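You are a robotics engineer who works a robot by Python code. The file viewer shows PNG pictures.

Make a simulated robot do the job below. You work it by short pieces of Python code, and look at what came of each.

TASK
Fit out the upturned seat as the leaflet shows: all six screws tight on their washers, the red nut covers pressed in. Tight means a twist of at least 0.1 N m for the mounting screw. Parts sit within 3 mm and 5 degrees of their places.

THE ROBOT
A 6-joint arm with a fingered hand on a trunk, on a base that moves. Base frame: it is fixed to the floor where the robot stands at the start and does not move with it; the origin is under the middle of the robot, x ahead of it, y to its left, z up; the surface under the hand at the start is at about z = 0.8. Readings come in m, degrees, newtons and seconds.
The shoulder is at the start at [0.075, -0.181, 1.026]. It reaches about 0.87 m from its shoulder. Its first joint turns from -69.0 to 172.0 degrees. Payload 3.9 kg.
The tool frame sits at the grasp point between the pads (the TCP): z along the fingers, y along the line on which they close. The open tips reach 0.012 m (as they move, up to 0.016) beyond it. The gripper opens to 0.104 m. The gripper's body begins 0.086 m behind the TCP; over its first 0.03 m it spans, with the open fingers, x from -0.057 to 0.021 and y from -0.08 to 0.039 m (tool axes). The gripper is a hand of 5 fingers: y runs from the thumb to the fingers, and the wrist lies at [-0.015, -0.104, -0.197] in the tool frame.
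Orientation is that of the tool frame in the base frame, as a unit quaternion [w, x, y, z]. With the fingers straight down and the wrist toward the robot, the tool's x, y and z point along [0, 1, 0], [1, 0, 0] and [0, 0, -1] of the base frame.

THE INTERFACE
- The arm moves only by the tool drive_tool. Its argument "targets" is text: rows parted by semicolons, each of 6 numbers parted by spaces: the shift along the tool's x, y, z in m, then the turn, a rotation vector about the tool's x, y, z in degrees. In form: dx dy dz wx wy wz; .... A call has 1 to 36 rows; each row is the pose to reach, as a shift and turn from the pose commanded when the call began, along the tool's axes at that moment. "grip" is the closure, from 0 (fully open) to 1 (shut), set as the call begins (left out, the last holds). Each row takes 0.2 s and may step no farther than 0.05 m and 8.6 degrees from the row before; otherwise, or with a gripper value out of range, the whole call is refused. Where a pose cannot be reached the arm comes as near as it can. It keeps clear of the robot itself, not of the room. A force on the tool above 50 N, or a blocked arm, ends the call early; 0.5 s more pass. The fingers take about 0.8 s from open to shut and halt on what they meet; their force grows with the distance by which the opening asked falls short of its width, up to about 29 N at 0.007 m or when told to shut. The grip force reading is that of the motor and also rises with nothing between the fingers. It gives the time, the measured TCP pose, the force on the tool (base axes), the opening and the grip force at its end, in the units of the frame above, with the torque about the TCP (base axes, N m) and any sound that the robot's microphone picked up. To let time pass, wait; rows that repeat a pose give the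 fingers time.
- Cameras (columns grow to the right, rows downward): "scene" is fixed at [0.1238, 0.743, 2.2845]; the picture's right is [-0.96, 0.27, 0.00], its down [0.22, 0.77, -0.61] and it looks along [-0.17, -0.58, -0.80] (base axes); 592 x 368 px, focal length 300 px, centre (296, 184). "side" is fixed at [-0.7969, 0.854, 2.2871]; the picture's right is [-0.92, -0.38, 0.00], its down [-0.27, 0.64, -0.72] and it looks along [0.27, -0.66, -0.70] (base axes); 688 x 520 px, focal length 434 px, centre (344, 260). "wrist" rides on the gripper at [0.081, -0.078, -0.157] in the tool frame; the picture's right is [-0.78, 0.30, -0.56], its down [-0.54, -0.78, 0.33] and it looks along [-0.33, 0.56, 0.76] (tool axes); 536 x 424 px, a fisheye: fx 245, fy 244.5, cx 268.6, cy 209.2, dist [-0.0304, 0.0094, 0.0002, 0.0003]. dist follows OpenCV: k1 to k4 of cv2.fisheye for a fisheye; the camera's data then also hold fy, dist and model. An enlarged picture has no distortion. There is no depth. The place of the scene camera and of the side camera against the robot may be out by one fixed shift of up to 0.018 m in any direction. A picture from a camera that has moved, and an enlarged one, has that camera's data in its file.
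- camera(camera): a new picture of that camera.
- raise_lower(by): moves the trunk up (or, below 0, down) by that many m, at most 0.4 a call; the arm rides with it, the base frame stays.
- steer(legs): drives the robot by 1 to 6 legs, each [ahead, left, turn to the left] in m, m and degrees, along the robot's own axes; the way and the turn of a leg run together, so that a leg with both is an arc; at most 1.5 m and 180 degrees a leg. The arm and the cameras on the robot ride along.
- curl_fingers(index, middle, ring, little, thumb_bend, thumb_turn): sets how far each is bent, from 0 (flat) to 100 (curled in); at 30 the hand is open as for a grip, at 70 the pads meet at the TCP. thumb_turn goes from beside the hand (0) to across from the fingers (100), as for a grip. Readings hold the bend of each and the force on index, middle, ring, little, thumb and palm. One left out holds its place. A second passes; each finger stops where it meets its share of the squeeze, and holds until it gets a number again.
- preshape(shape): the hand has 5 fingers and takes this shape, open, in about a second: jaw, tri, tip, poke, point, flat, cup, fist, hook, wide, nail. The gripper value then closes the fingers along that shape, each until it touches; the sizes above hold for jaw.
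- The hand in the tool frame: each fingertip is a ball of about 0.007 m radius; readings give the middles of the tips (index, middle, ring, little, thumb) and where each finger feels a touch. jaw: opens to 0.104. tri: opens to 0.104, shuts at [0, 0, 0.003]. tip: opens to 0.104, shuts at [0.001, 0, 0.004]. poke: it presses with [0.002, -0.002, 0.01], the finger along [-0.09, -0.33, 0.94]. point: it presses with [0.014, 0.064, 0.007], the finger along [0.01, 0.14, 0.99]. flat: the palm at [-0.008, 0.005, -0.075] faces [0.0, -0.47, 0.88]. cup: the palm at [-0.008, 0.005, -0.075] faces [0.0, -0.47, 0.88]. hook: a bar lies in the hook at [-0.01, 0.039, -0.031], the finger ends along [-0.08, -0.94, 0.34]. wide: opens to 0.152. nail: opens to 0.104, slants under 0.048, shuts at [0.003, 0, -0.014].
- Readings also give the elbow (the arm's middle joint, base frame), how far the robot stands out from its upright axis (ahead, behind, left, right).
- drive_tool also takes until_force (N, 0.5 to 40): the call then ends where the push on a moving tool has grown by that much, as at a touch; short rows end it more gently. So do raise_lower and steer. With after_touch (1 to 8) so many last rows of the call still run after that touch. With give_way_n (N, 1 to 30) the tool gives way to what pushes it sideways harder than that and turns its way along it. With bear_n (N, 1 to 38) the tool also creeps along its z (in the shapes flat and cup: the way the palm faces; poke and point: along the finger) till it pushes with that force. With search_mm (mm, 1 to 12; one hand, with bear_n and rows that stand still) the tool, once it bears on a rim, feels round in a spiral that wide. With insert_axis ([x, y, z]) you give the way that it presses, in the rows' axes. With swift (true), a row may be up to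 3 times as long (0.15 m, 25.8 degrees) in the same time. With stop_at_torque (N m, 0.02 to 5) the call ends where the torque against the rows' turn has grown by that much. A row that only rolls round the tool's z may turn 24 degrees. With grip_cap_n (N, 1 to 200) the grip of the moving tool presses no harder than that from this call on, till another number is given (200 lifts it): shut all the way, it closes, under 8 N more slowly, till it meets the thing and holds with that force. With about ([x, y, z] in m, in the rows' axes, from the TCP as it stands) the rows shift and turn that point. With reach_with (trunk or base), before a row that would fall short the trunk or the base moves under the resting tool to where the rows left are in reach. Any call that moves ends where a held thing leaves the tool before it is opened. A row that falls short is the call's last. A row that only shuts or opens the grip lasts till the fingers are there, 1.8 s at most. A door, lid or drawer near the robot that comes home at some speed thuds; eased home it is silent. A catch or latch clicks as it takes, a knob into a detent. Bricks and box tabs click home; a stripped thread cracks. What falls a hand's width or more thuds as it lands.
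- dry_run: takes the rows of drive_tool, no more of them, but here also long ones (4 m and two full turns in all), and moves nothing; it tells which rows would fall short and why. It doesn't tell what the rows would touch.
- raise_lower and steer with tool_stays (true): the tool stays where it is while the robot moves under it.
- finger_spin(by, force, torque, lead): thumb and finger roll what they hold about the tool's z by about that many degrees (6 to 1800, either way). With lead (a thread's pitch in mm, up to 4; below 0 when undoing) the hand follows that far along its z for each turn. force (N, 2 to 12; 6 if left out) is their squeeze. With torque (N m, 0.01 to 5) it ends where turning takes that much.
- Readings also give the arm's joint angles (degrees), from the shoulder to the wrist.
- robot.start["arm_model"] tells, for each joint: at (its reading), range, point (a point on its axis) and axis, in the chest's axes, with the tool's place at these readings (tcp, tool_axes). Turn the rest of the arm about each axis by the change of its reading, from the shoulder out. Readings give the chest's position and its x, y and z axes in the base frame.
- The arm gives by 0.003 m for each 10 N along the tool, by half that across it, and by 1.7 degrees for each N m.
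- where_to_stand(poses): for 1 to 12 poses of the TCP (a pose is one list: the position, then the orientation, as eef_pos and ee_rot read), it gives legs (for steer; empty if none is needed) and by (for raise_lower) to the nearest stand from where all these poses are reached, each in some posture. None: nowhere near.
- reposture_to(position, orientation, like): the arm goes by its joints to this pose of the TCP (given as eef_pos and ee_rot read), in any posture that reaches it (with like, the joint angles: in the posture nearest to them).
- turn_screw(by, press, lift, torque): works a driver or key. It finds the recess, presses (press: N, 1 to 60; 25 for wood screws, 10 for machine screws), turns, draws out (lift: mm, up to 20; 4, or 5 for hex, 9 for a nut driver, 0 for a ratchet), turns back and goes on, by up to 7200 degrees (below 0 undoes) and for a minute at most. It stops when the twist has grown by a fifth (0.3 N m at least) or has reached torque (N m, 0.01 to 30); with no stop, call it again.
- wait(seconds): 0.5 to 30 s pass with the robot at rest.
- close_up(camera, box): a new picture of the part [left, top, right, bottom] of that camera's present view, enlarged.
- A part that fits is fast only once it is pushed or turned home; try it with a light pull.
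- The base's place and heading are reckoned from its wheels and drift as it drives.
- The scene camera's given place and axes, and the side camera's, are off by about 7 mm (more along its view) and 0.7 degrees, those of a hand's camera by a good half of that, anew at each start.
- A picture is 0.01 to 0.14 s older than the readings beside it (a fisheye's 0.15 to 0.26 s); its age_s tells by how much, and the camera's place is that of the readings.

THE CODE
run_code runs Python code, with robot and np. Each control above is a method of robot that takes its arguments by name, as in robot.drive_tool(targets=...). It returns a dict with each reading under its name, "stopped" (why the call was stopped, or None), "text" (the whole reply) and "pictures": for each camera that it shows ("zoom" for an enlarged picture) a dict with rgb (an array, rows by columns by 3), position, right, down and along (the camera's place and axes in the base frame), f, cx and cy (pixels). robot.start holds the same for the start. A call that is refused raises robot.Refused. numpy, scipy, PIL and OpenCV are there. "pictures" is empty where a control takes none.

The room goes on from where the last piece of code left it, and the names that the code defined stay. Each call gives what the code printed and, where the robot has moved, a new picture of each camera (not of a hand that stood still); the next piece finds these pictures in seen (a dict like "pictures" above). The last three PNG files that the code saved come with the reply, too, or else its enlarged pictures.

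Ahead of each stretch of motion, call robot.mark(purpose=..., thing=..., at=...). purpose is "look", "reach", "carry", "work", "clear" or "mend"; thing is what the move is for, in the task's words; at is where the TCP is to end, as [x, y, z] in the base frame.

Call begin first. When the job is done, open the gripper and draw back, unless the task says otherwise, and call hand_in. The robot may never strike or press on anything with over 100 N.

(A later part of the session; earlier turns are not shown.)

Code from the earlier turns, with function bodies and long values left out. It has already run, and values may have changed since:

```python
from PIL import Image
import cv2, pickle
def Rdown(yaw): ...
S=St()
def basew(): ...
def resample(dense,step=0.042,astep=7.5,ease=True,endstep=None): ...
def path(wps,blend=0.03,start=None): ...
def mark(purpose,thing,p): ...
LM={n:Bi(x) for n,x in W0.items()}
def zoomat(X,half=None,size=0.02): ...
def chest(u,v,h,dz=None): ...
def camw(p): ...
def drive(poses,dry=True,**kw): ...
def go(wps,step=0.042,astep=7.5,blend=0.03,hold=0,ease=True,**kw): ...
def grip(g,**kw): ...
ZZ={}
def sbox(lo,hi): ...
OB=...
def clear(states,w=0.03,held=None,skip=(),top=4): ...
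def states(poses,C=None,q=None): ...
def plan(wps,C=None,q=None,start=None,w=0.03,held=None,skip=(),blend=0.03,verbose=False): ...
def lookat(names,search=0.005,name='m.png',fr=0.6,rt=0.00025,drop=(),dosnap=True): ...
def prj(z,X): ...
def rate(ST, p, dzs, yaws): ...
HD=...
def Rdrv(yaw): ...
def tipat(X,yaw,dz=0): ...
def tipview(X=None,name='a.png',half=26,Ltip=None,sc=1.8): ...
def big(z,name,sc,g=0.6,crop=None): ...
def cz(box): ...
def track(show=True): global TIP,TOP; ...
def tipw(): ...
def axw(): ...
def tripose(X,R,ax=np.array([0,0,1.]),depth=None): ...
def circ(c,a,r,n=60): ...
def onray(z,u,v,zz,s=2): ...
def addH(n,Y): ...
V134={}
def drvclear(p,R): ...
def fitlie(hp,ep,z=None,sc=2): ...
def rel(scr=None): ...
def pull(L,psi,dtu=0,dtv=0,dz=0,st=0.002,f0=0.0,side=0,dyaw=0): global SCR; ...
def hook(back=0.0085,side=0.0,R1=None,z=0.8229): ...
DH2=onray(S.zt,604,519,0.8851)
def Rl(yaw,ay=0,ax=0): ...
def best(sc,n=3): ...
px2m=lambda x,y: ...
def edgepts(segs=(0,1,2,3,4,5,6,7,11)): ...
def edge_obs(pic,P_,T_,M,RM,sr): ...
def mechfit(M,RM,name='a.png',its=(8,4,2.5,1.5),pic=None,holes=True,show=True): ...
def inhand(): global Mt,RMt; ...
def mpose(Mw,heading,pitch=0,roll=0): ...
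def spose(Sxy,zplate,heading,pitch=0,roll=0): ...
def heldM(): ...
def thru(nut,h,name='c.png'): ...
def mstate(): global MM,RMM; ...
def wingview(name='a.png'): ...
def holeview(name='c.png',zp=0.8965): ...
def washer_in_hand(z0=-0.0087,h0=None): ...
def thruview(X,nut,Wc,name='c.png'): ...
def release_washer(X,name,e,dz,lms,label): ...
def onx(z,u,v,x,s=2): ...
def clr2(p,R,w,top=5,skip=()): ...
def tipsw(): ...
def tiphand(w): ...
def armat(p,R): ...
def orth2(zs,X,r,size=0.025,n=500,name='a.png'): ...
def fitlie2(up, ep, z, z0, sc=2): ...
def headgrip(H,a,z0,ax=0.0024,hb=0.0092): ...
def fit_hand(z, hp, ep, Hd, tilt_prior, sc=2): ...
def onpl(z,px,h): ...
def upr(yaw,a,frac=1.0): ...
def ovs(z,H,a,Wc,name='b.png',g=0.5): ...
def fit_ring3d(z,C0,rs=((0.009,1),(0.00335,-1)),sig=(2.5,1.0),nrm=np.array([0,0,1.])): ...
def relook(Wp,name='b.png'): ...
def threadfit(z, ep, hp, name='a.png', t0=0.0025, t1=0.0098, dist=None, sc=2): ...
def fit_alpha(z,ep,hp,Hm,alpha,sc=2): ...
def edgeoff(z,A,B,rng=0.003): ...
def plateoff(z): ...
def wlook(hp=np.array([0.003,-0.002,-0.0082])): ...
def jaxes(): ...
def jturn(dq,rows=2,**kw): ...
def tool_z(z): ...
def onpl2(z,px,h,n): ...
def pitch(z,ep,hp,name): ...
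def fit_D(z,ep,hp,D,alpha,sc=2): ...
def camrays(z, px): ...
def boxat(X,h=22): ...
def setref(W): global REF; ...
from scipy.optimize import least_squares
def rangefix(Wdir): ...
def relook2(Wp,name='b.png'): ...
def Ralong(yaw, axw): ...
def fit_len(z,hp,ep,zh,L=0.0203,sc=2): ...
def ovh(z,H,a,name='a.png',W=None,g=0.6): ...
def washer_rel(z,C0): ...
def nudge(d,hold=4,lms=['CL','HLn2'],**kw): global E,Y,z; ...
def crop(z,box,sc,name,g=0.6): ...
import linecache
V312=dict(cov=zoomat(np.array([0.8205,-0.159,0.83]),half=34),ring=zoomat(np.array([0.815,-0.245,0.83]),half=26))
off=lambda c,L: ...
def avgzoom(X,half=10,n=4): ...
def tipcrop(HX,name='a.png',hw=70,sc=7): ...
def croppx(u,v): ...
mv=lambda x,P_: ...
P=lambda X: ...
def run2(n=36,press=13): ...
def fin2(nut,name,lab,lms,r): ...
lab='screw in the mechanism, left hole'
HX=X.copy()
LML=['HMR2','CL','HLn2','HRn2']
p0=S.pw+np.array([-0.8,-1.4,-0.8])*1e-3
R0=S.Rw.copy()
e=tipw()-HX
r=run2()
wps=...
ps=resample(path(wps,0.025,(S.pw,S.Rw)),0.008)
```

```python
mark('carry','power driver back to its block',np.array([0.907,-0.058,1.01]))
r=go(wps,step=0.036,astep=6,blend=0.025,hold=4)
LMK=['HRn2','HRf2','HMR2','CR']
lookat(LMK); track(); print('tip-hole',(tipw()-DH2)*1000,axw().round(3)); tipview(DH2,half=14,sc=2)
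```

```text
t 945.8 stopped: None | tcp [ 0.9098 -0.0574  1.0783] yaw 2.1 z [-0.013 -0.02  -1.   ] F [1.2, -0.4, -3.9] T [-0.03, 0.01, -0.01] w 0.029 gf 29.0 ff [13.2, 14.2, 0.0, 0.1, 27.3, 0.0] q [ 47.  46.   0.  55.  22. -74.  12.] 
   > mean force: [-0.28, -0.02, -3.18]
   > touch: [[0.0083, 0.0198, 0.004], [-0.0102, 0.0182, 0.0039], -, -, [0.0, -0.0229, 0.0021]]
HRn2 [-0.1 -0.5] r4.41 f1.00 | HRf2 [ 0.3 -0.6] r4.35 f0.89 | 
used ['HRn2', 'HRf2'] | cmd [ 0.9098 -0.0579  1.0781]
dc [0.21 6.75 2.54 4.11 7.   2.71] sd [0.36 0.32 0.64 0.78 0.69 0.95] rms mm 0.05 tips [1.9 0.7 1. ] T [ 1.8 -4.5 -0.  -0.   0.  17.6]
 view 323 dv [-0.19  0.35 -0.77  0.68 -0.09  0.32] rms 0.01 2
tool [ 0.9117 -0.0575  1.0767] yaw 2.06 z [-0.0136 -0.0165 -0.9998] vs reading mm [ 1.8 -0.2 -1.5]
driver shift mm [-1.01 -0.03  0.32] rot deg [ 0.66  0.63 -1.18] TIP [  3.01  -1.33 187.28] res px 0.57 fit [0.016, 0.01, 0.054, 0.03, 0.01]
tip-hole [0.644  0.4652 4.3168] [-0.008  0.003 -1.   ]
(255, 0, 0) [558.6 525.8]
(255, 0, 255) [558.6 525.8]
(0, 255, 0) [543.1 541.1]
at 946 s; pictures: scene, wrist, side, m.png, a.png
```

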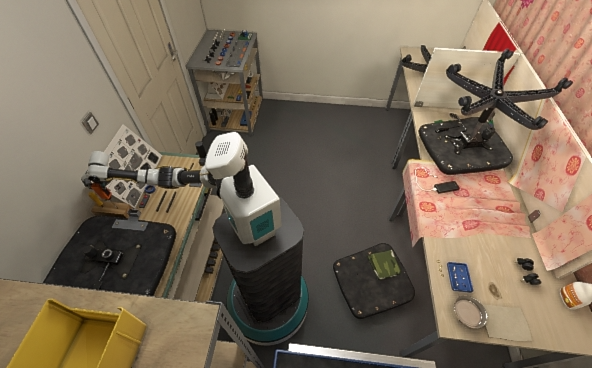

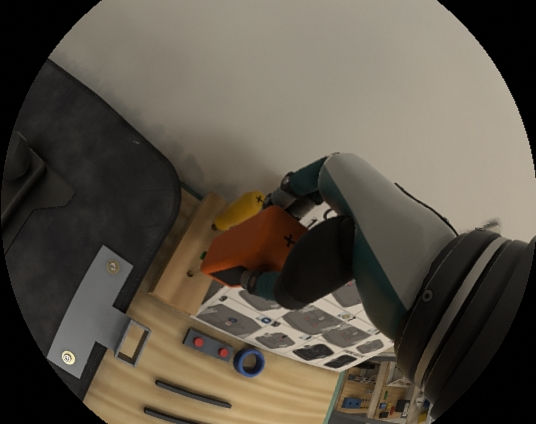

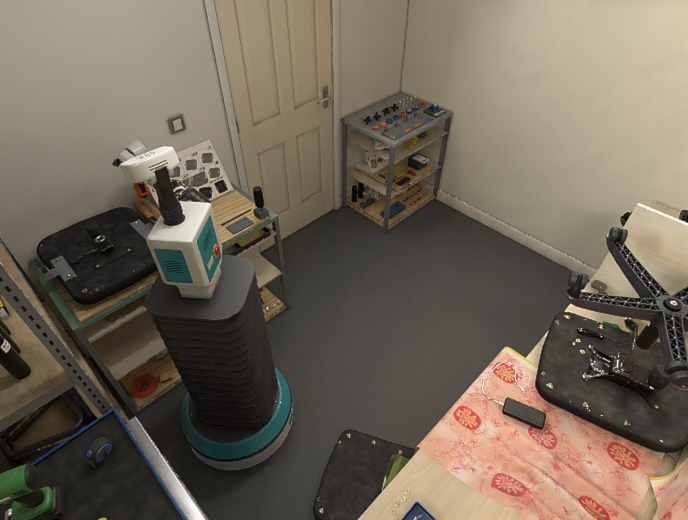

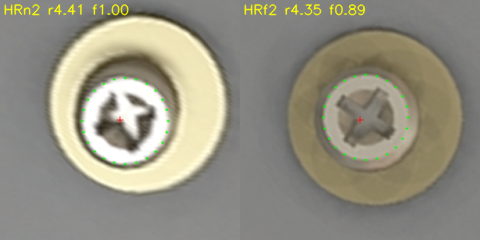

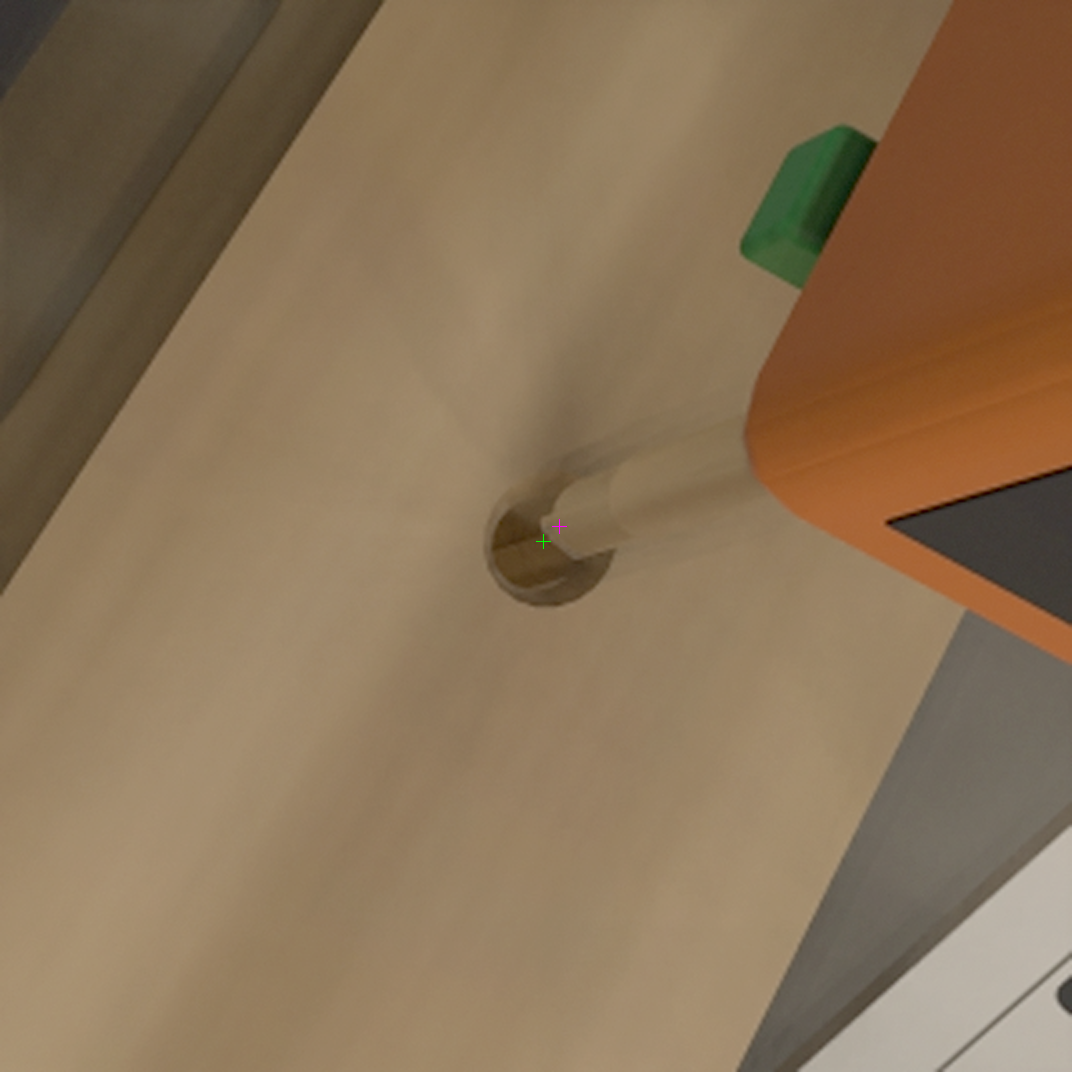

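```python
p0=S.pw+[-0.0007,-0.0009,0]; R0=S.Rw.copy(); dzs=[0.001,0.004]+list(np.arange(0.009,0.060,0.005))+[0.062,0.0645,0.067,0.069,0.071]
r=drive([(p0+[-0.008*z_*0.5,0,-z_],R0) for z_ in dzs],dry=False,until_force=3.5); lookat(LMK); track(); print(tipw(),axw().round(3))
```

```text
t 947.6 stopped: stopped in row 7: the force on the tool changed by as much as was asked; the commanded pose now lies on the row's line, as far along as the tool got | tcp [ 0.909  -0.0581  1.0633] yaw 2.1 z [-0.014 -0.018 -1.   ] F [0.6, 0.1, -3.4] T [-0.02, -0.06, -0.03] w 0.0291 gf 29.3 ff [13.6, 14.3, 0.0, 0.0, 27.5, 0.1] q [ 45.  46.   0.  56.  23. -72.  12.] 
   > touch: [[0.0077, 0.0193, 0.0048], [-0.0101, 0.0195, 0.0037], -, -, [0.0006, -0.0229, 0.0027]]
   > stopped in row 7: the force on the tool changed by as much as was asked; the commanded pose now lies on the row's line, as far along as the tool got
HRn2 [ 0.4 -0.6] r4.39 f1.00 | HRf2 [ 0.1 -0.9] r4.33 f0.90 | 
used ['HRn2', 'HRf2'] | cmd [ 0.909  -0.0581  1.0633]
dc [0.21 6.75 2.53 4.1  6.99 2.71] sd [0.36 0.32 0.64 0.78 0.69 0.95] rms mm 0.05 tips [1.9 0.7 1. ] T [ 1.8 -4.5 -0.  -0.   0.  17.8]
 view 324 dv [-0.05  0.4   0.49  0.96  0.29  1.42] rms 0.01 2
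tool [ 0.909  -0.0586  1.062 ] yaw 2.07 z [-0.012  -0.0176 -0.9998] vs reading mm [ 0.  -0.6 -1.4]
driver shift mm [-1.08 -0.04  0.35] rot deg [ 0.19  0.51 -1.31] TIP [  2.56   0.18 187.33] res px 1.39 fit [0.021, 0.012, 0.053, 0.028, 0.009]
[ 0.9069 -0.0594  0.8747] [ 0.002  0.    -1.   ]
at 948 s; pictures: scene, wrist, side, m.png
```

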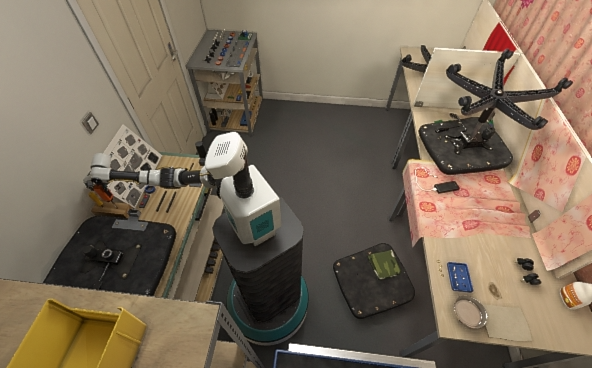

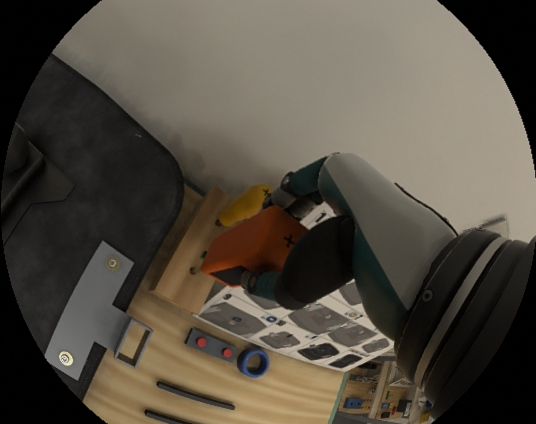

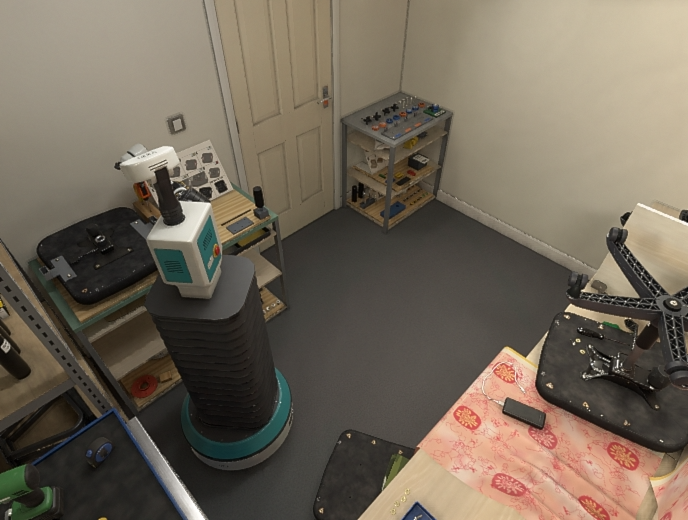

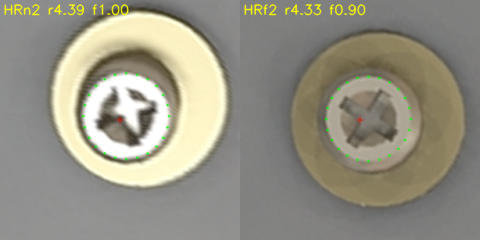

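```python
a=axw(); t=tipw(); e=t+a*(0.8851-t[2])/a[2]-DH2; print('shaft-hole',e*1000,a.round(3),t); tipcrop(DH2,hw=70)
```

```text
shaft-hole [-0.1734 -1.2355  0.    ] [ 0.002  0.    -1.   ] [ 0.9069 -0.0594  0.8747]
tip px (426, 494) head px (528, 413)
at 948 s; pictures: a.png
```

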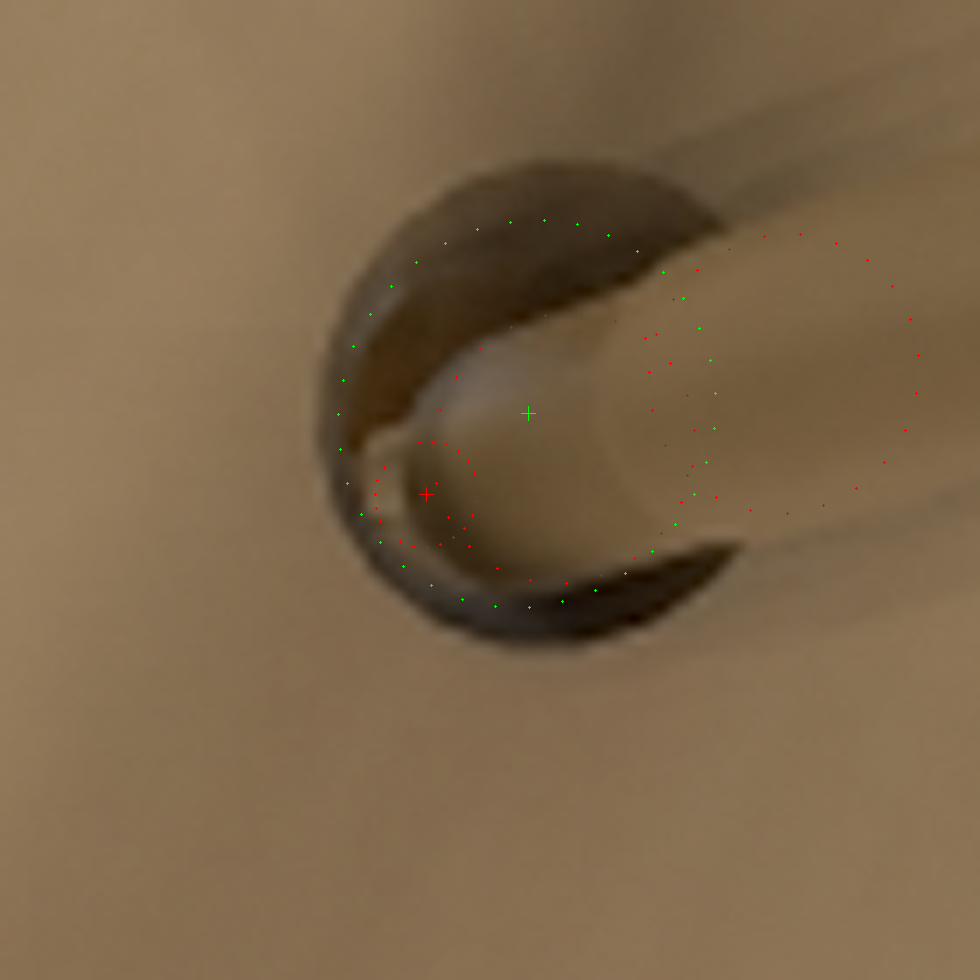

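```python
zm,u,v=croppx(552,403); Hc=onray(zm,u,v,0.8851,1); e=t+a*(0.8851-t[2])/a[2]-Hc; print(Hc,e*1000)
p0=S.pw-np.r_[e[:2]*0.9,0]; R0=S.Rw.copy(); dzs=[0.0,0.003]+list(np.arange(0.008,0.047,0.005))+[0.046,0.049,0.0515,0.0535,0.0555]
r=drive([(p0-[0,0,z_],R0) for z_ in dzs],dry=False,until_force=4.5); lookat(LMK); track(); print(tipw(),axw().round(3))
```

```text
[ 0.9075 -0.0585  0.8851] [-0.6117 -0.8564  0.    ]
t 950.9 stopped: None | tcp [ 0.9093 -0.0575  1.0103] yaw 2.1 z [-0.014 -0.018 -1.   ] F [-0.8, -0.6, -1.3] T [-0.02, 0.01, 0.02] w 0.029 gf 28.7 ff [13.6, 14.4, 0.0, 0.0, 27.9, 0.1] q [ 43.  44.   0.  50.  22. -65.  12.] 
   > touch: [[0.0076, 0.0192, 0.0036], [-0.0098, 0.0192, 0.0041], -, -, [0.0009, -0.0232, 0.0029]]
HRf2 [-0.3 -0.6] r4.32 f0.93 | 
used ['HRf2'] | cmd [ 0.9096 -0.0579  1.0065]
dc [0.21 6.75 2.53 4.09 6.99 2.74] sd [0.36 0.32 0.64 0.78 0.69 0.95] rms mm 0.05 tips [1.9 0.7 1. ] T [ 1.8 -4.5 -0.  -0.   0.  17.8]
 view 325 dv [ 0.18  0.34  0.05  0.63 -0.34  0.03] rms 0.00 1
tool [ 0.9098 -0.0583  1.0097] yaw 2.01 z [-0.0111 -0.017  -0.9998] vs reading mm [ 0.4 -0.8 -0.7]
driver shift mm [-1.11  0.01  0.47] rot deg [ 0.4   0.46 -1.37] TIP [  2.36  -0.46 187.45] res px 0.71 fit [0.013, 0.012, 0.049, 0.036, 0.012]
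[ 0.9071 -0.0591  0.8222] [-0.001 -0.    -1.   ]
at 951 s; pictures: scene, wrist, side, m.png
```

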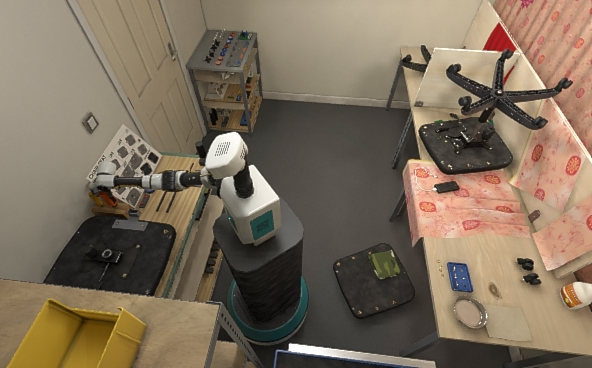

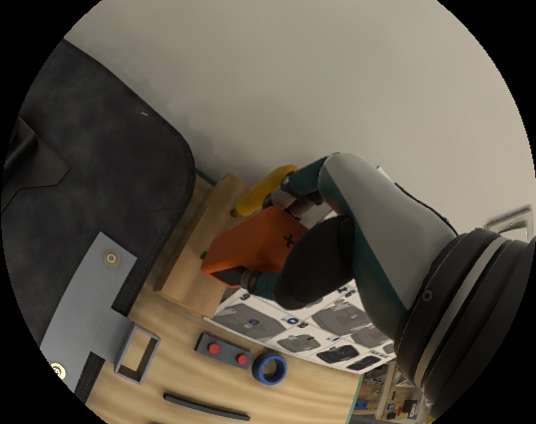

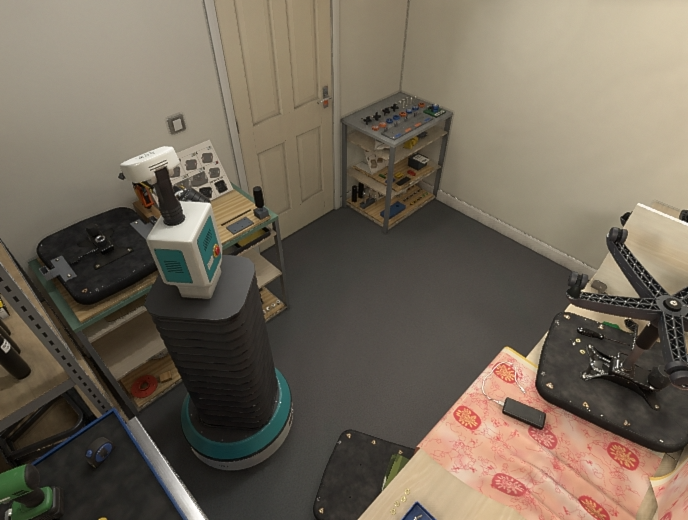

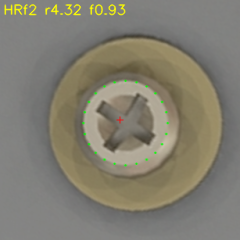

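```python
print(list(ZZ.keys()),list(V134.keys()))
cands=[k for k,v in globals().items() if isinstance(v,dict) and 'rgb' in v]; print(cands)
z=robot.close_up(camera='scene',box=[84,120,166,210])['pictures']['zoom']; big(z,'a.png',2,1.0)
z=cz([300,270,400,380]); big(z,'b.png',2,1.0)
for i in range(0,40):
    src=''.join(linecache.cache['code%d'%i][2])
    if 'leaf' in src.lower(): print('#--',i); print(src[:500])
```

```text
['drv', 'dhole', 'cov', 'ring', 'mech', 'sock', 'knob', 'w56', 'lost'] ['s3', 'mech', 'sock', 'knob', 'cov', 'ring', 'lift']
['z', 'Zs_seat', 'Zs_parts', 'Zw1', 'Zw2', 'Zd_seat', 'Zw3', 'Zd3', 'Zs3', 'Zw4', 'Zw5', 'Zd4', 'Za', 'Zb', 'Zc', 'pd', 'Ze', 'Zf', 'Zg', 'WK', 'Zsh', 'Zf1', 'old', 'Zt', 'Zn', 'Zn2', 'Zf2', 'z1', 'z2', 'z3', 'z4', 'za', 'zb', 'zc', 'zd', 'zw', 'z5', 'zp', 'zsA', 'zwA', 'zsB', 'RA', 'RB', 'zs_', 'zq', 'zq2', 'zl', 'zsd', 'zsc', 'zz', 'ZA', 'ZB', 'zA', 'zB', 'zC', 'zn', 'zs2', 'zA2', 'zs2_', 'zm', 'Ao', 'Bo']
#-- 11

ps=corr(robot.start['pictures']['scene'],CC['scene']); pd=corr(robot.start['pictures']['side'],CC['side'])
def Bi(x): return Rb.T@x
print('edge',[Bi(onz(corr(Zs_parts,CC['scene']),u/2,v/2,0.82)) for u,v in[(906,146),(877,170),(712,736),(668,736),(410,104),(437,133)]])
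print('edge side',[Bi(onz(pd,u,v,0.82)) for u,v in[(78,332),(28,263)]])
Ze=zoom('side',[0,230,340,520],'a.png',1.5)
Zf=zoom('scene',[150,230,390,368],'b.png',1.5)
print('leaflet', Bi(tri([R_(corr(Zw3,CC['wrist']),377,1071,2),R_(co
at 951 s; pictures: a.png, b.png
```

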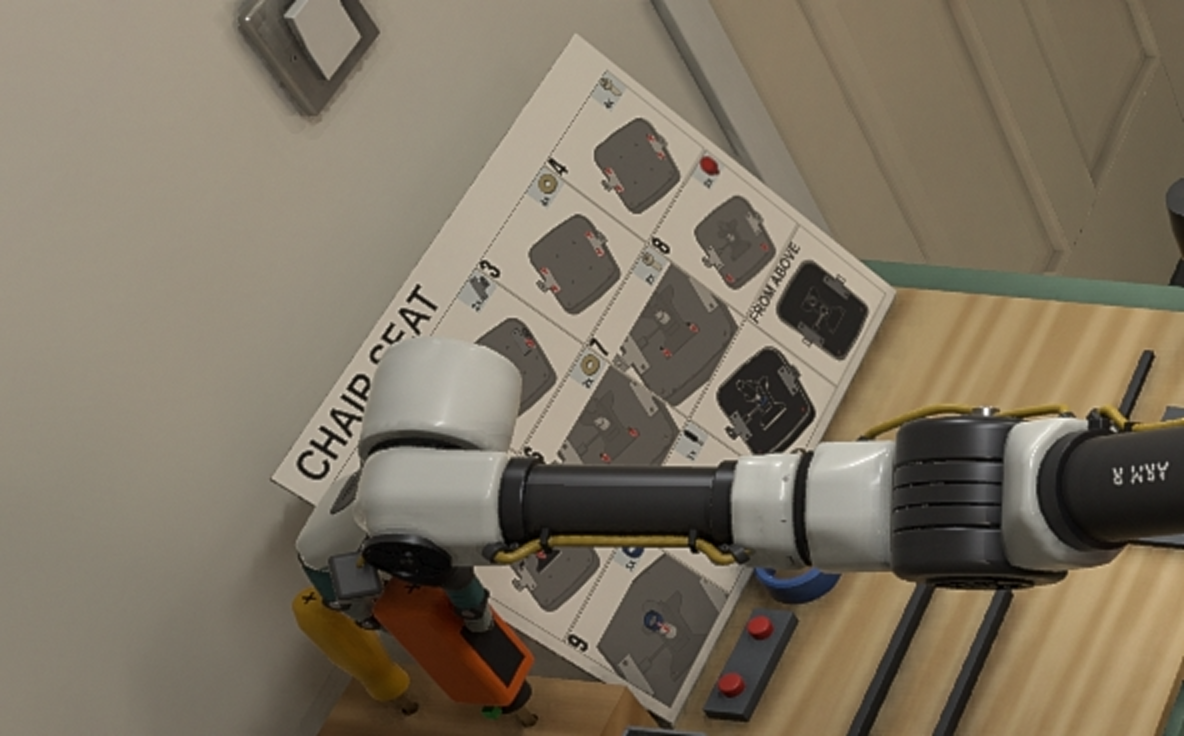

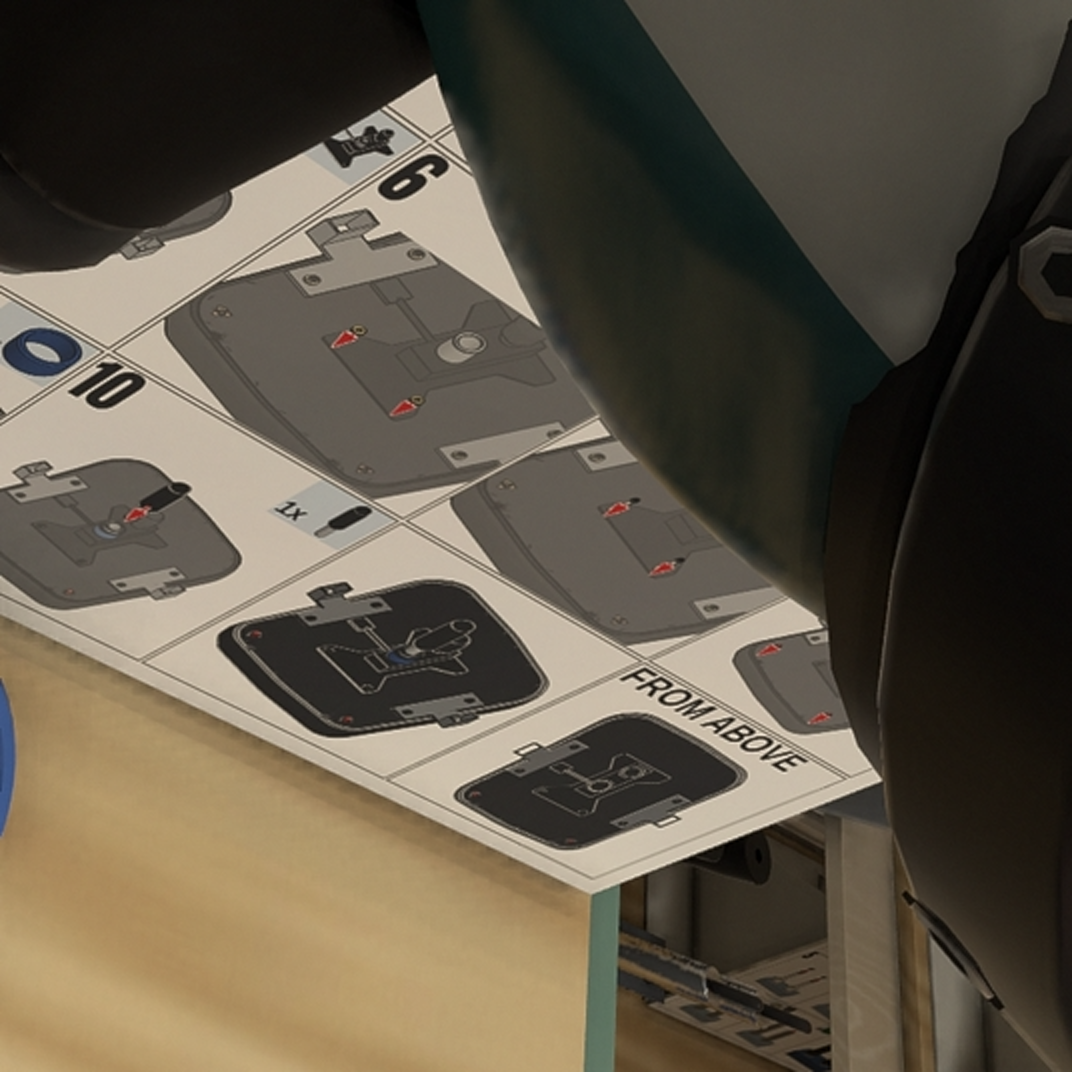

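```python
cov=[np.array([0.8205,-0.1338,0.834]),np.array([0.8205,-0.184,0.834])]
V325=dict(cov=zoomat(np.array([0.8205,-0.159,0.83]),half=24),ring=zoomat(np.array([0.815,-0.245,0.83]),half=26))
ZL=[V134['cov'],V312['cov'],V325['cov']]+(ZZ['cov'] if isinstance(ZZ['cov'],list) else [ZZ['cov']])
ims=[]
for z in ZL:
    o,_=camw(z); d=cov[0]-o; print(z['view'],o.round(3),'elev',np.degrees(np.arcsin(-d[2]/np.linalg.norm(d))).round(1),'dist',np.linalg.norm(d).round(3),z['f'])
    row=[]
    for c in cov:
        q=prj(z,c).astype(int); hw=int(z['f']/np.linalg.norm(d)*0.016); im=cv2.copyMakeBorder(z['rgb'],200,200,200,200,cv2.BORDER_CONSTANT)[q[1]+200-hw:q[1]+200+hw,q[0]+200-hw:q[0]+200+hw]
        row.append(cv2.resize(np.clip(255*(im/255.)**0.6,0,255).astype('uint8'),(300,300),interpolation=cv2.INTER_CUBIC) if im.size else np.zeros((300,300,3),'uint8'))
    ims.append(np.vstack(row))
Image.fromarray(np.hstack(ims)).save('a.png')
z=robot.close_up(camera='scene',box=[130,190,146,206])['pictures']['zoom']; big(z,'b.png',2,0.8)
```

```text
134 [ 0.68  -0.038  1.134] elev 60.5 dist 0.345 1733.4
312 [0.802 0.025 1.25 ] elev 68.9 dist 0.446 1337.5
325 [0.827 0.018 1.162] elev 65.2 dist 0.362 1657.9
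10 [ 0.828 -0.017  1.114] elev 67.3 dist 0.304 1475.1
25 [ 0.59  -0.309  1.149] elev 47.4 dist 0.428 1534.5
71 [0.829 0.017 1.22 ] elev 68.7 dist 0.415 1079.4
at 951 s; pictures: a.png, b.png
```

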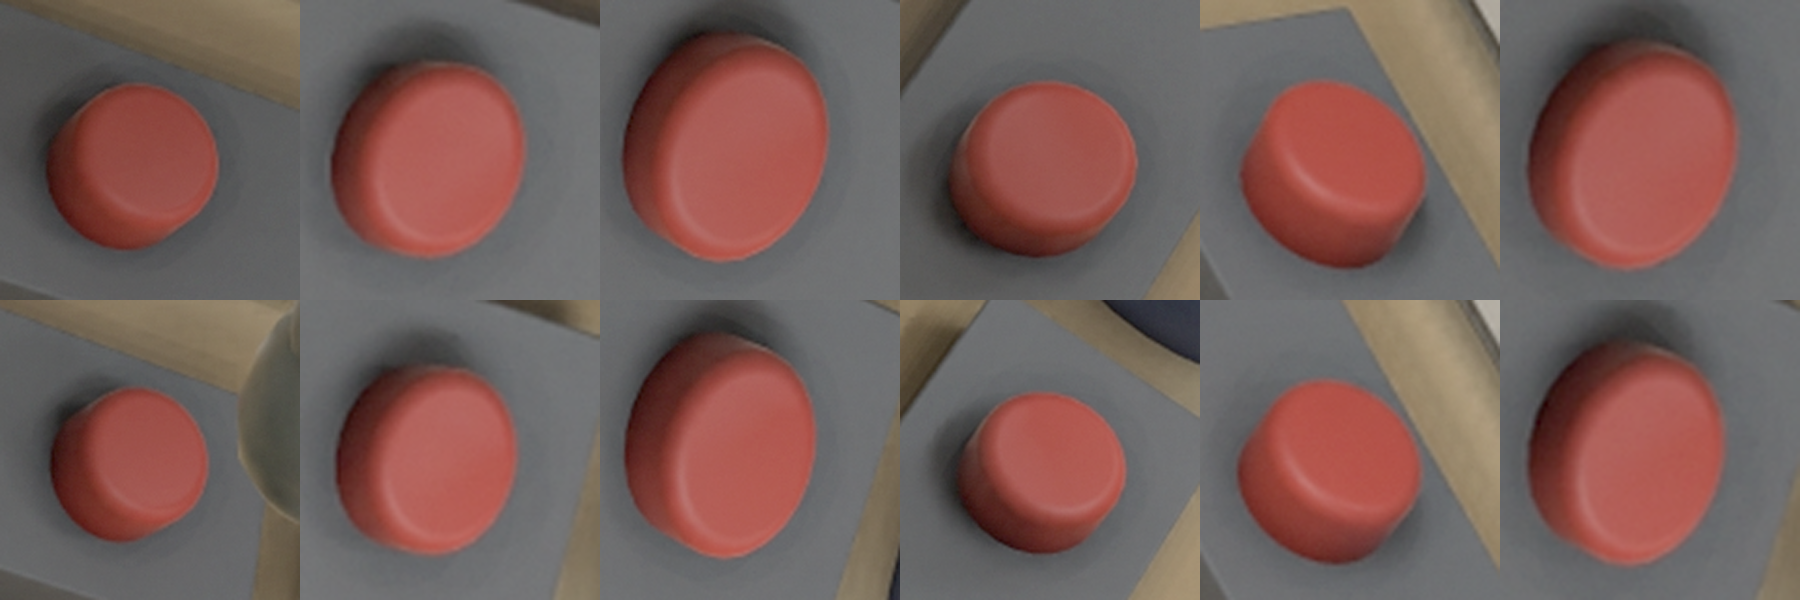

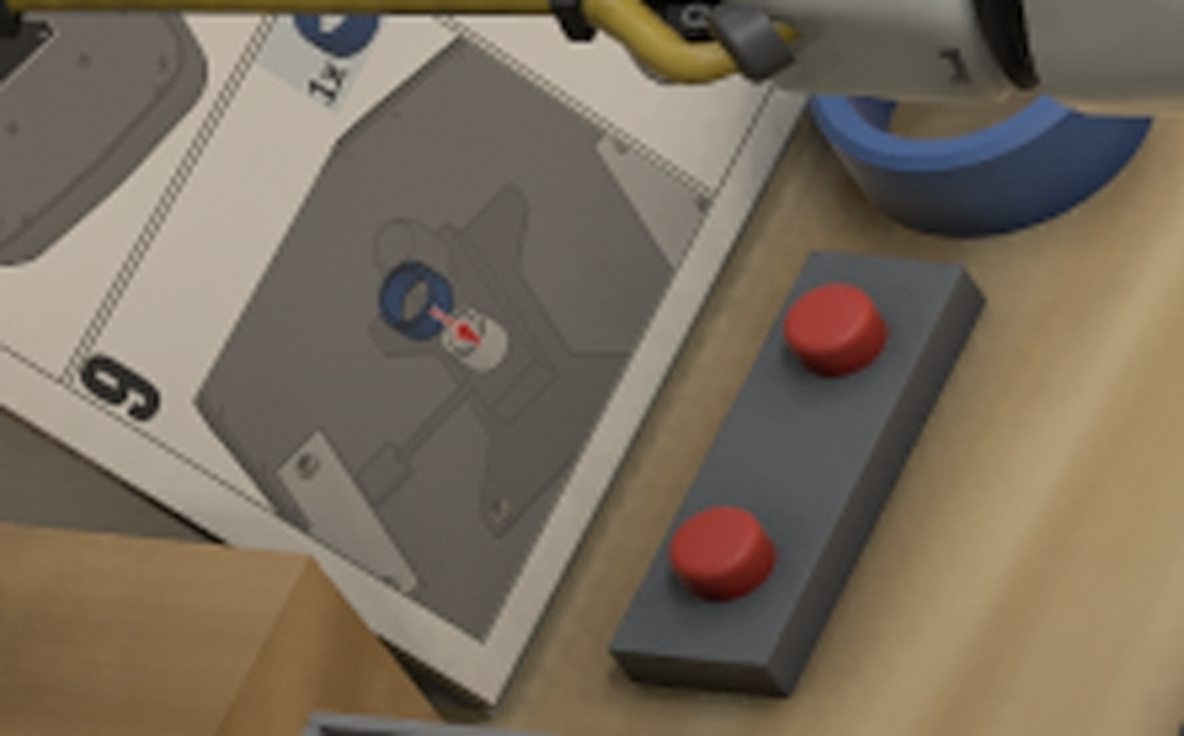

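```python
def redmask(z):
    im=cv2.GaussianBlur(z['rgb'].astype('f4'),(0,0),0.8); return (im[...,0]-im[...,1])/(im[...,0]+im[...,1]+8)
def contour_near(z,X,fn=redmask,th=0.27):
    f=cv2.resize(fn(z),None,fx=3,fy=3,interpolation=cv2.INTER_CUBIC); cs,_=cv2.findContours((f>th).astype('uint8'),cv2.RETR_EXTERNAL,cv2.CHAIN_APPROX_NONE)
    q=(prj(z,X)+.5)*3-.5; cs=[c for c in cs if len(c)>60]; c=max(cs,key=lambda c:cv2.pointPolygonTest(c,(float(q[0]),float(q[1])),True)); return (c[:,0].astype(float)+.5)/3-.5
def prjN(z,P):
    o,Rc=camw(z); c=(np.asarray(P)-o)@Rc; return np.c_[z['cx']+z['f']*c[:,0]/c[:,2],z['cy']+z['f']*c[:,1]/c[:,2]]
DIRS=np.array([[np.cos(t),np.sin(t)] for t in np.linspace(0,2*np.pi,48,endpoint=False)])
up=np.array([0,0,1.])
def covpts(top,a,h,rb,rt):
    # a points from the top toward the stem
    return np.vstack([circ(top+a*s,a,r_,72) for s,r_ in((0,rt-0.001),(0.0003,rt-0.0003),(0.001,rt),(h,rb))])
CON=[[contour_near(z,c) for c in cov] for z in ZL]
def res(x):
    out=[]
    for k,(z,cc) in enumerate(zip(ZL,CON)):
        for i in(0,1):
            P=covpts(np.r_[x[2*i:2*i+2],x[4]],-up,x[5],x[6],x[7]); d=(prjN(z,P)@DIRS.T).max(0)-(cc[i]@DIRS.T).max(0)+DIRS@x[8+2*k:10+2*k]; out.append(d/0.5)
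    out.append(x[8:]/2.5); return np.concatenate(out)
s=least_squares(res,np.r_[cov[0][:2],cov[1][:2],0.834,0.008,0.008,0.0075,np.zeros(2*len(ZL))],x_scale=[1e-3]*8+[1]*(2*len(ZL)),loss='soft_l1'); print(s.x[:8].round(5),s.x[8:].round(1),np.sqrt(np.mean(s.fun**2))*0.5)
```

```text
[ 0.8203 -0.1336  0.8201 -0.1836  0.8344  0.0086  0.0078  0.0079] [-0.1  0.6 -1.1  1.8 -2.   0.   1.2  0.2 -0.6 -0.4 -0.3  1.2] 0.2857307124551572
at 951 s; pictures: none, as the robot has not moved
```

```python
cov=[np.r_[s.x[0:2],s.x[4]],np.r_[s.x[2:4],s.x[4]]]
ST=np.array([(u,v,h) for u in (-0.04,0.0,0.04,0.08,0.12,0.15) for v in (-0.06,0.0,0.06,0.12,0.175) for h in range(-10,71,10)]+[tuple(basew())],float)
YP=[-75,-60,-45,-30,-15,0,15,30]; YQ=[-75,-60,-45,-30,-15,0,15,30,45,60,75,90,105]
SC_={}
SC_['c1']=rate(ST,cov[0]+[0,0,0.003],(0.06,0),YP); SC_['c2']=rate(ST,cov[1]+[0,0,0.003],(0.06,0),YP); SC_['ring']=rate(ST,np.array([0.815,-0.245,0.832]),(0.06,0),YP)
SC_['CR']=rate(ST,LM['CR']+[0,0,0.012],(0.04,0),YQ); SC_['CL']=rate(ST,LM['CL']+[0,0,0.012],(0.04,0),YQ); SC_['sock']=rate(ST,np.array([0.785,0.232,0.94]),(0.05,0),YQ)
np.set_printoptions(linewidth=200)
for k,v in SC_.items(): print(k,'here',v[-1].round().astype(int),best(v.max(1),3)[0])
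for combo in (['c1','CR'],['c2','CL'],['c1','c2','CR','CL'],['c1','c2','CR','CL','ring','sock'],['ring','sock']):
    print(combo,best(np.min([SC_[k].max(1) for k in combo],0),4))
for y in YP: print(y,'|',clr2(cov[0]+[0,0,0.003],Rdown(y),0.03,4,('cov1','covh','table')),'|',clear([(cov[0]+[0,0,0.003],Rdown(y),S.q,chest(*basew()))],0.016,None,('cov1','covh','table','cov2'),3))
```

```text
c1 here [-9 23 30 30 26 23 20 14] [([0.15, -0.06, 30.0], 44), ([0.15, 0.0, 30.0], 44), ([0.12, 0.06, 30.0], 44)]
c2 here [-9 16 24 24 21 18 14 -9] [([0.15, 0.0, 30.0], 44), ([0.15, -0.06, 30.0], 44), ([0.12, 0.0, 30.0], 43)]
ring here [-9 -9 15 16 14  9 -9 -9] [([0.12, -0.06, 30.0], 44), ([0.15, -0.06, 30.0], 43), ([0.15, 0.0, 30.0], 42)]
CR here [-9 -9  6 13 20 16 11  4 -9 -9 -9 -9 11] [([-0.04, 0.0, 40.0], 39), ([-0.04, 0.12, 30.0], 39), ([-0.04, 0.18, 20.0], 38)]
CL here [-9  1 -9 -9 -9 -9 -9  2  5  9 13 17 19] [([0.0, 0.0, 70.0], 45), ([-0.04, 0.06, 70.0], 45), ([-0.04, 0.12, 60.0], 43)]
sock here [-9 -9 26 27 29 31 35 38 39 37 33 13 -9] [([0.08, -0.06, 60.0], 44), ([0.04, 0.06, 50.0], 43), ([0.04, 0.18, 40.0], 43)]
['c1', 'CR'] ([([0.04, -0.06, 50.0], 29), ([0.08, 0.0, 40.0], 29), ([0.08, -0.06, 40.0], 29), ([0.08, 0.06, 30.0], 28)], 'here', 20)
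['c2', 'CL'] ([([0.04, -0.06, 60.0], 26), ([0.08, -0.06, 60.0], 26), ([0.08, 0.06, 50.0], 25), ([0.08, 0.0, 60.0], 23)], 'here', 19)
['c1', 'c2', 'CR', 'CL'] ([([0.04, 0.0, 50.0], 22), ([0.08, 0.0, 50.0], 21), ([0.04, -0.06, 60.0], 20), ([0.08, -0.06, 60.0], 19)], 'here', 19)
['c1', 'c2', 'CR', 'CL', 'ring', 'sock'] ([([0.08, 0.0, 50.0], 21), ([0.04, -0.06, 60.0], 20), ([0.04, 0.0, 50.0], 20), ([0.08, -0.06, 60.0], 19)], 'here', 16)
['ring', 'sock'] ([([0.12, 0.06, 40.0], 34), ([0.08, -0.06, 50.0], 32), ([0.12, 0.0, 40.0], 31), ([0.15, 0.06, 40.0], 30)], 'here', 16)
-75 | driver -17.0(cam), cov2 1.0(iDIP), tubeR 19.5(wr), leaf 19.7(itip) | driver -0.017(hand12@0), leaf 0.016(tip@0), tubeR 0.023(hand10@0)
-60 | leaf 9.6(iDIP), cov2 10.6(iDIP), driver 13.1(cam), tubeR 25.7(wr) | leaf 0.012(tip@0), driver 0.013(hand12@0), tubeR 0.029(hand10@0)
-45 | leaf 0.8(iDIP), cov2 20.4(itip), tubeR 35.4(wr), driver 42.6(cam) | leaf 0.009(tip@0), block 0.036(hand9@0), tubeR 0.038(hand12@0)
-30 | leaf -6.7(iPIP), cov2 29.8(itip), tubeR 38.4(cam), block 42.6(iMCP) | leaf 0.007(tip@0), block 0.036(hand7@0), tubeR 0.038(hand12@0)
-15 | leaf -8.1(iPIP), cov2 34.4(rPIP), block 36.3(iMCP), tubeR 38.4(cam) | leaf 0.005(hand3@0), block 0.030(hand7@0), driver 0.037(hand7@0)
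0 | leaf -6.4(iDIP), block 28.6(iPIP), driver 29.3(iPIP), cov2 33.6(rDIP) | leaf 0.004(hand3@0), block 0.022(hand3@0), driver 0.030(hand3@0)
15 | leaf -8.1(iPIP), block 13.5(iPIP), driver 15.5(iPIP), cov2 33.8(rDIP) | leaf 0.006(tip@0), block 0.011(hand3@0), driver 0.025(hand3@0)
30 | leaf -6.7(iPIP), block -0.4(iPIP), driver 8.2(iPIP), cov2 27.8(ttip) | block 0.002(hand3@0), leaf 0.006(tip@0), driver 0.024(hand7@0)
at 951 s; pictures: none, as the robot has not moved
```

```python
z=V312['cov']
print('leaf foot',onray(z,314,130,0.816),onray(z,1072,385,0.816))
print('holder',[onray(z,*q,0.8258).round(4) for q in((335,289),(849,450),(796,659),(257,510))])
OB['covh']=sbox((0.805,-0.204,0),(0.836,-0.113,0.8258))
YC=-40
PG,RG=tripose(cov[0],YC,depth=0.0007); print(PG)
for y in (-50,-40,-30): print(y,clr2(tripose(cov[0],y,depth=0.0007)[0],Rdown(y),0.013,5,('cov1','table')),'|',clr2(tripose(cov[1],y,depth=0.0007)[0],Rdown(y),0.013,5,('cov2','table')))
p0,R0=S.pw.copy(),S.Rw.copy()
wps=[(p0+[0,0,0.072],R0),(np.array([0.83,-0.10,1.075]),Rdown(-18)),(PG+[-0.02,0,0.09],RG),(PG+[0,0,0.028],RG)]
print(plan(wps,w=0.03,skip=('driver',),blend=0.02))
ps=resample(path(wps,0.02,(S.pw,S.Rw)),0.02); st_=states(ps); print(clear(st_[4:],0.033))
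print(plan([(PG,RG)],start=wps[-1],q=S.planq,w=0.013,skip=('cov1','covh','table')))
```

```text
leaf foot [ 0.8545 -0.1048  0.816 ] [ 0.8548 -0.2471  0.816 ]
holder [array([ 0.8342, -0.1133,  0.8258]), array([ 0.8343, -0.2028,  0.8258]), array([ 0.805 , -0.2031,  0.8258]), array([ 0.805 , -0.1137,  0.8258])]
[ 0.821  -0.1336  0.8371]
-50 covh 0.3(itip), leaf 12.6(iDIP), cov2 17.4(iDIP), tubeR 31.7(wr), driver 32.2(cam) | covh 0.3(itip), ring 12.4(iDIP), leaf 12.7(iDIP), cov1 18.3(tIP), driver 30.1(cam)
-40 covh 0.3(itip), leaf 9.2(iDIP), cov2 22.5(iDIP), tubeR 38.1(cam), block 45.5(ttip) | covh 0.3(itip), leaf 9.4(iDIP), ring 17.5(iDIP), cov1 22.5(tIP), tubeR 45.2(cam)
-30 covh 0.6(itip), leaf 5.8(iPIP), cov2 27.6(iDIP), tubeR 38.1(cam), block 42.3(iMCP) | covh 0.6(itip), leaf 5.9(iPIP), ring 22.7(iDIP), cov1 25.7(ttip), tubeR 47.1(cam)
n 11 margin 35 err 0.0001 elbow_z 1.10 maxdq 16 det -23..-12 q [ 18.  40.   0.  56.   4. -64.  69.]
    leaf 0.010(tip@10), ydrv 0.026(tip@0), cov2 0.027(tip@10), covh 0.029(tip@10)
leaf 0.008(tip@15), driver 0.021(tip@4), cov2 0.027(tip@15), covh 0.029(tip@15)
n 3 margin 46 err 0.0001 elbow_z 1.09 maxdq 4 det -23..-21 q [ 20.  38.   0.  48.   1. -58.  69.]
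    leaf 0.009(tip@2), cov2 0.015(tip@2), tubeR 0.024(arm6@2), block 0.036(hand9@2)
at 951 s; pictures: none, as the robot has not moved
```

```python
YC=-45; PG,RG=tripose(cov[0],YC,depth=0.0007)
p0,R0=S.pw.copy(),S.Rw.copy()
mark('clear','power driver',p0+[0,0,0.072])
grip(0.36)
go([(p0+[0,0,0.062],R0)],step=0.03)
mark('reach','first red nut cover',PG)
wps=[(p0+[-0.012,-0.005,0.078],R0),(np.array([0.83,-0.10,1.07]),Rdown(-20)),(PG+[-0.02,0,0.09],RG),(PG+[-0.003,0,0.022],RG)]
print(plan(wps,w=0.015,blend=0.02))
go(wps,blend=0.02,hold=4,grip=0.73)
lookat(['HRn2','HRf2','CR','HMR2'])
z=S.zc=zoomat(cov[0],half=30); big(z,'a.png',2,0.7); print(prj(z,cov[0])*2)
```

```text
t 952.4 stopped: None | tcp [ 0.91   -0.0567  1.009 ] yaw 2.0 z [-0.012 -0.019 -1.   ] F [-0.2, 0.0, 0.1] T [0.01, 0.0, -0.01] w 0.0656 gf 0.0 ff [0.0, 0.0, 0.0, 0.0, 0.0, 0.0] q [ 43.  43.   0.  50.  22. -65.  12.] 
   > mean force: [-0.14, -0.04, -0.21]
t 953.8 stopped: None | tcp [ 0.9099 -0.0578  1.0703] yaw 2.0 z [-0.012 -0.019 -1.   ] F [-0.9, 0.1, 0.8] T [0.04, -0.02, 0.04] w 0.0656 gf 0.1 ff [0.0, 0.1, 0.1, 0.1, 0.0, 0.1] q [ 47.  46.   0.  55.  23. -73.  12.] 
n 11 margin 34 err 0.0001 elbow_z 1.10 maxdq 13 det -24..-14 q [ 19.  39.   0.  53.   1. -65.  74.]
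    cov1 0.017(tip@10), cov2 0.021(tip@10), leaf 0.021(tip@10), covh 0.022(tip@10)
t 957.5 stopped: None | tcp [ 0.8186 -0.1343  0.8593] yaw -44.6 z [ 0.005 -0.004 -1.   ] F [0.4, 0.2, -0.7] T [0.0, 0.0, 0.01] w 0.0293 gf 0.0 ff [0.1, 0.0, 0.1, 0.0, 0.1, 0.0] q [ 19.  39.   0.  55.   1. -66.  74.] 
   > mean force: [-0.06, -0.02, -0.19]

used [] | cmd [ 0.818  -0.1337  0.8591]
tool [ 0.8196 -0.1355  0.8574] yaw -44.70 z [ 0.0047 -0.0009 -1.    ] vs reading mm [ 1.  -1.2 -1.8]
[560.1551 518.7381]
at 958 s; pictures: scene, wrist, side, a.png
```

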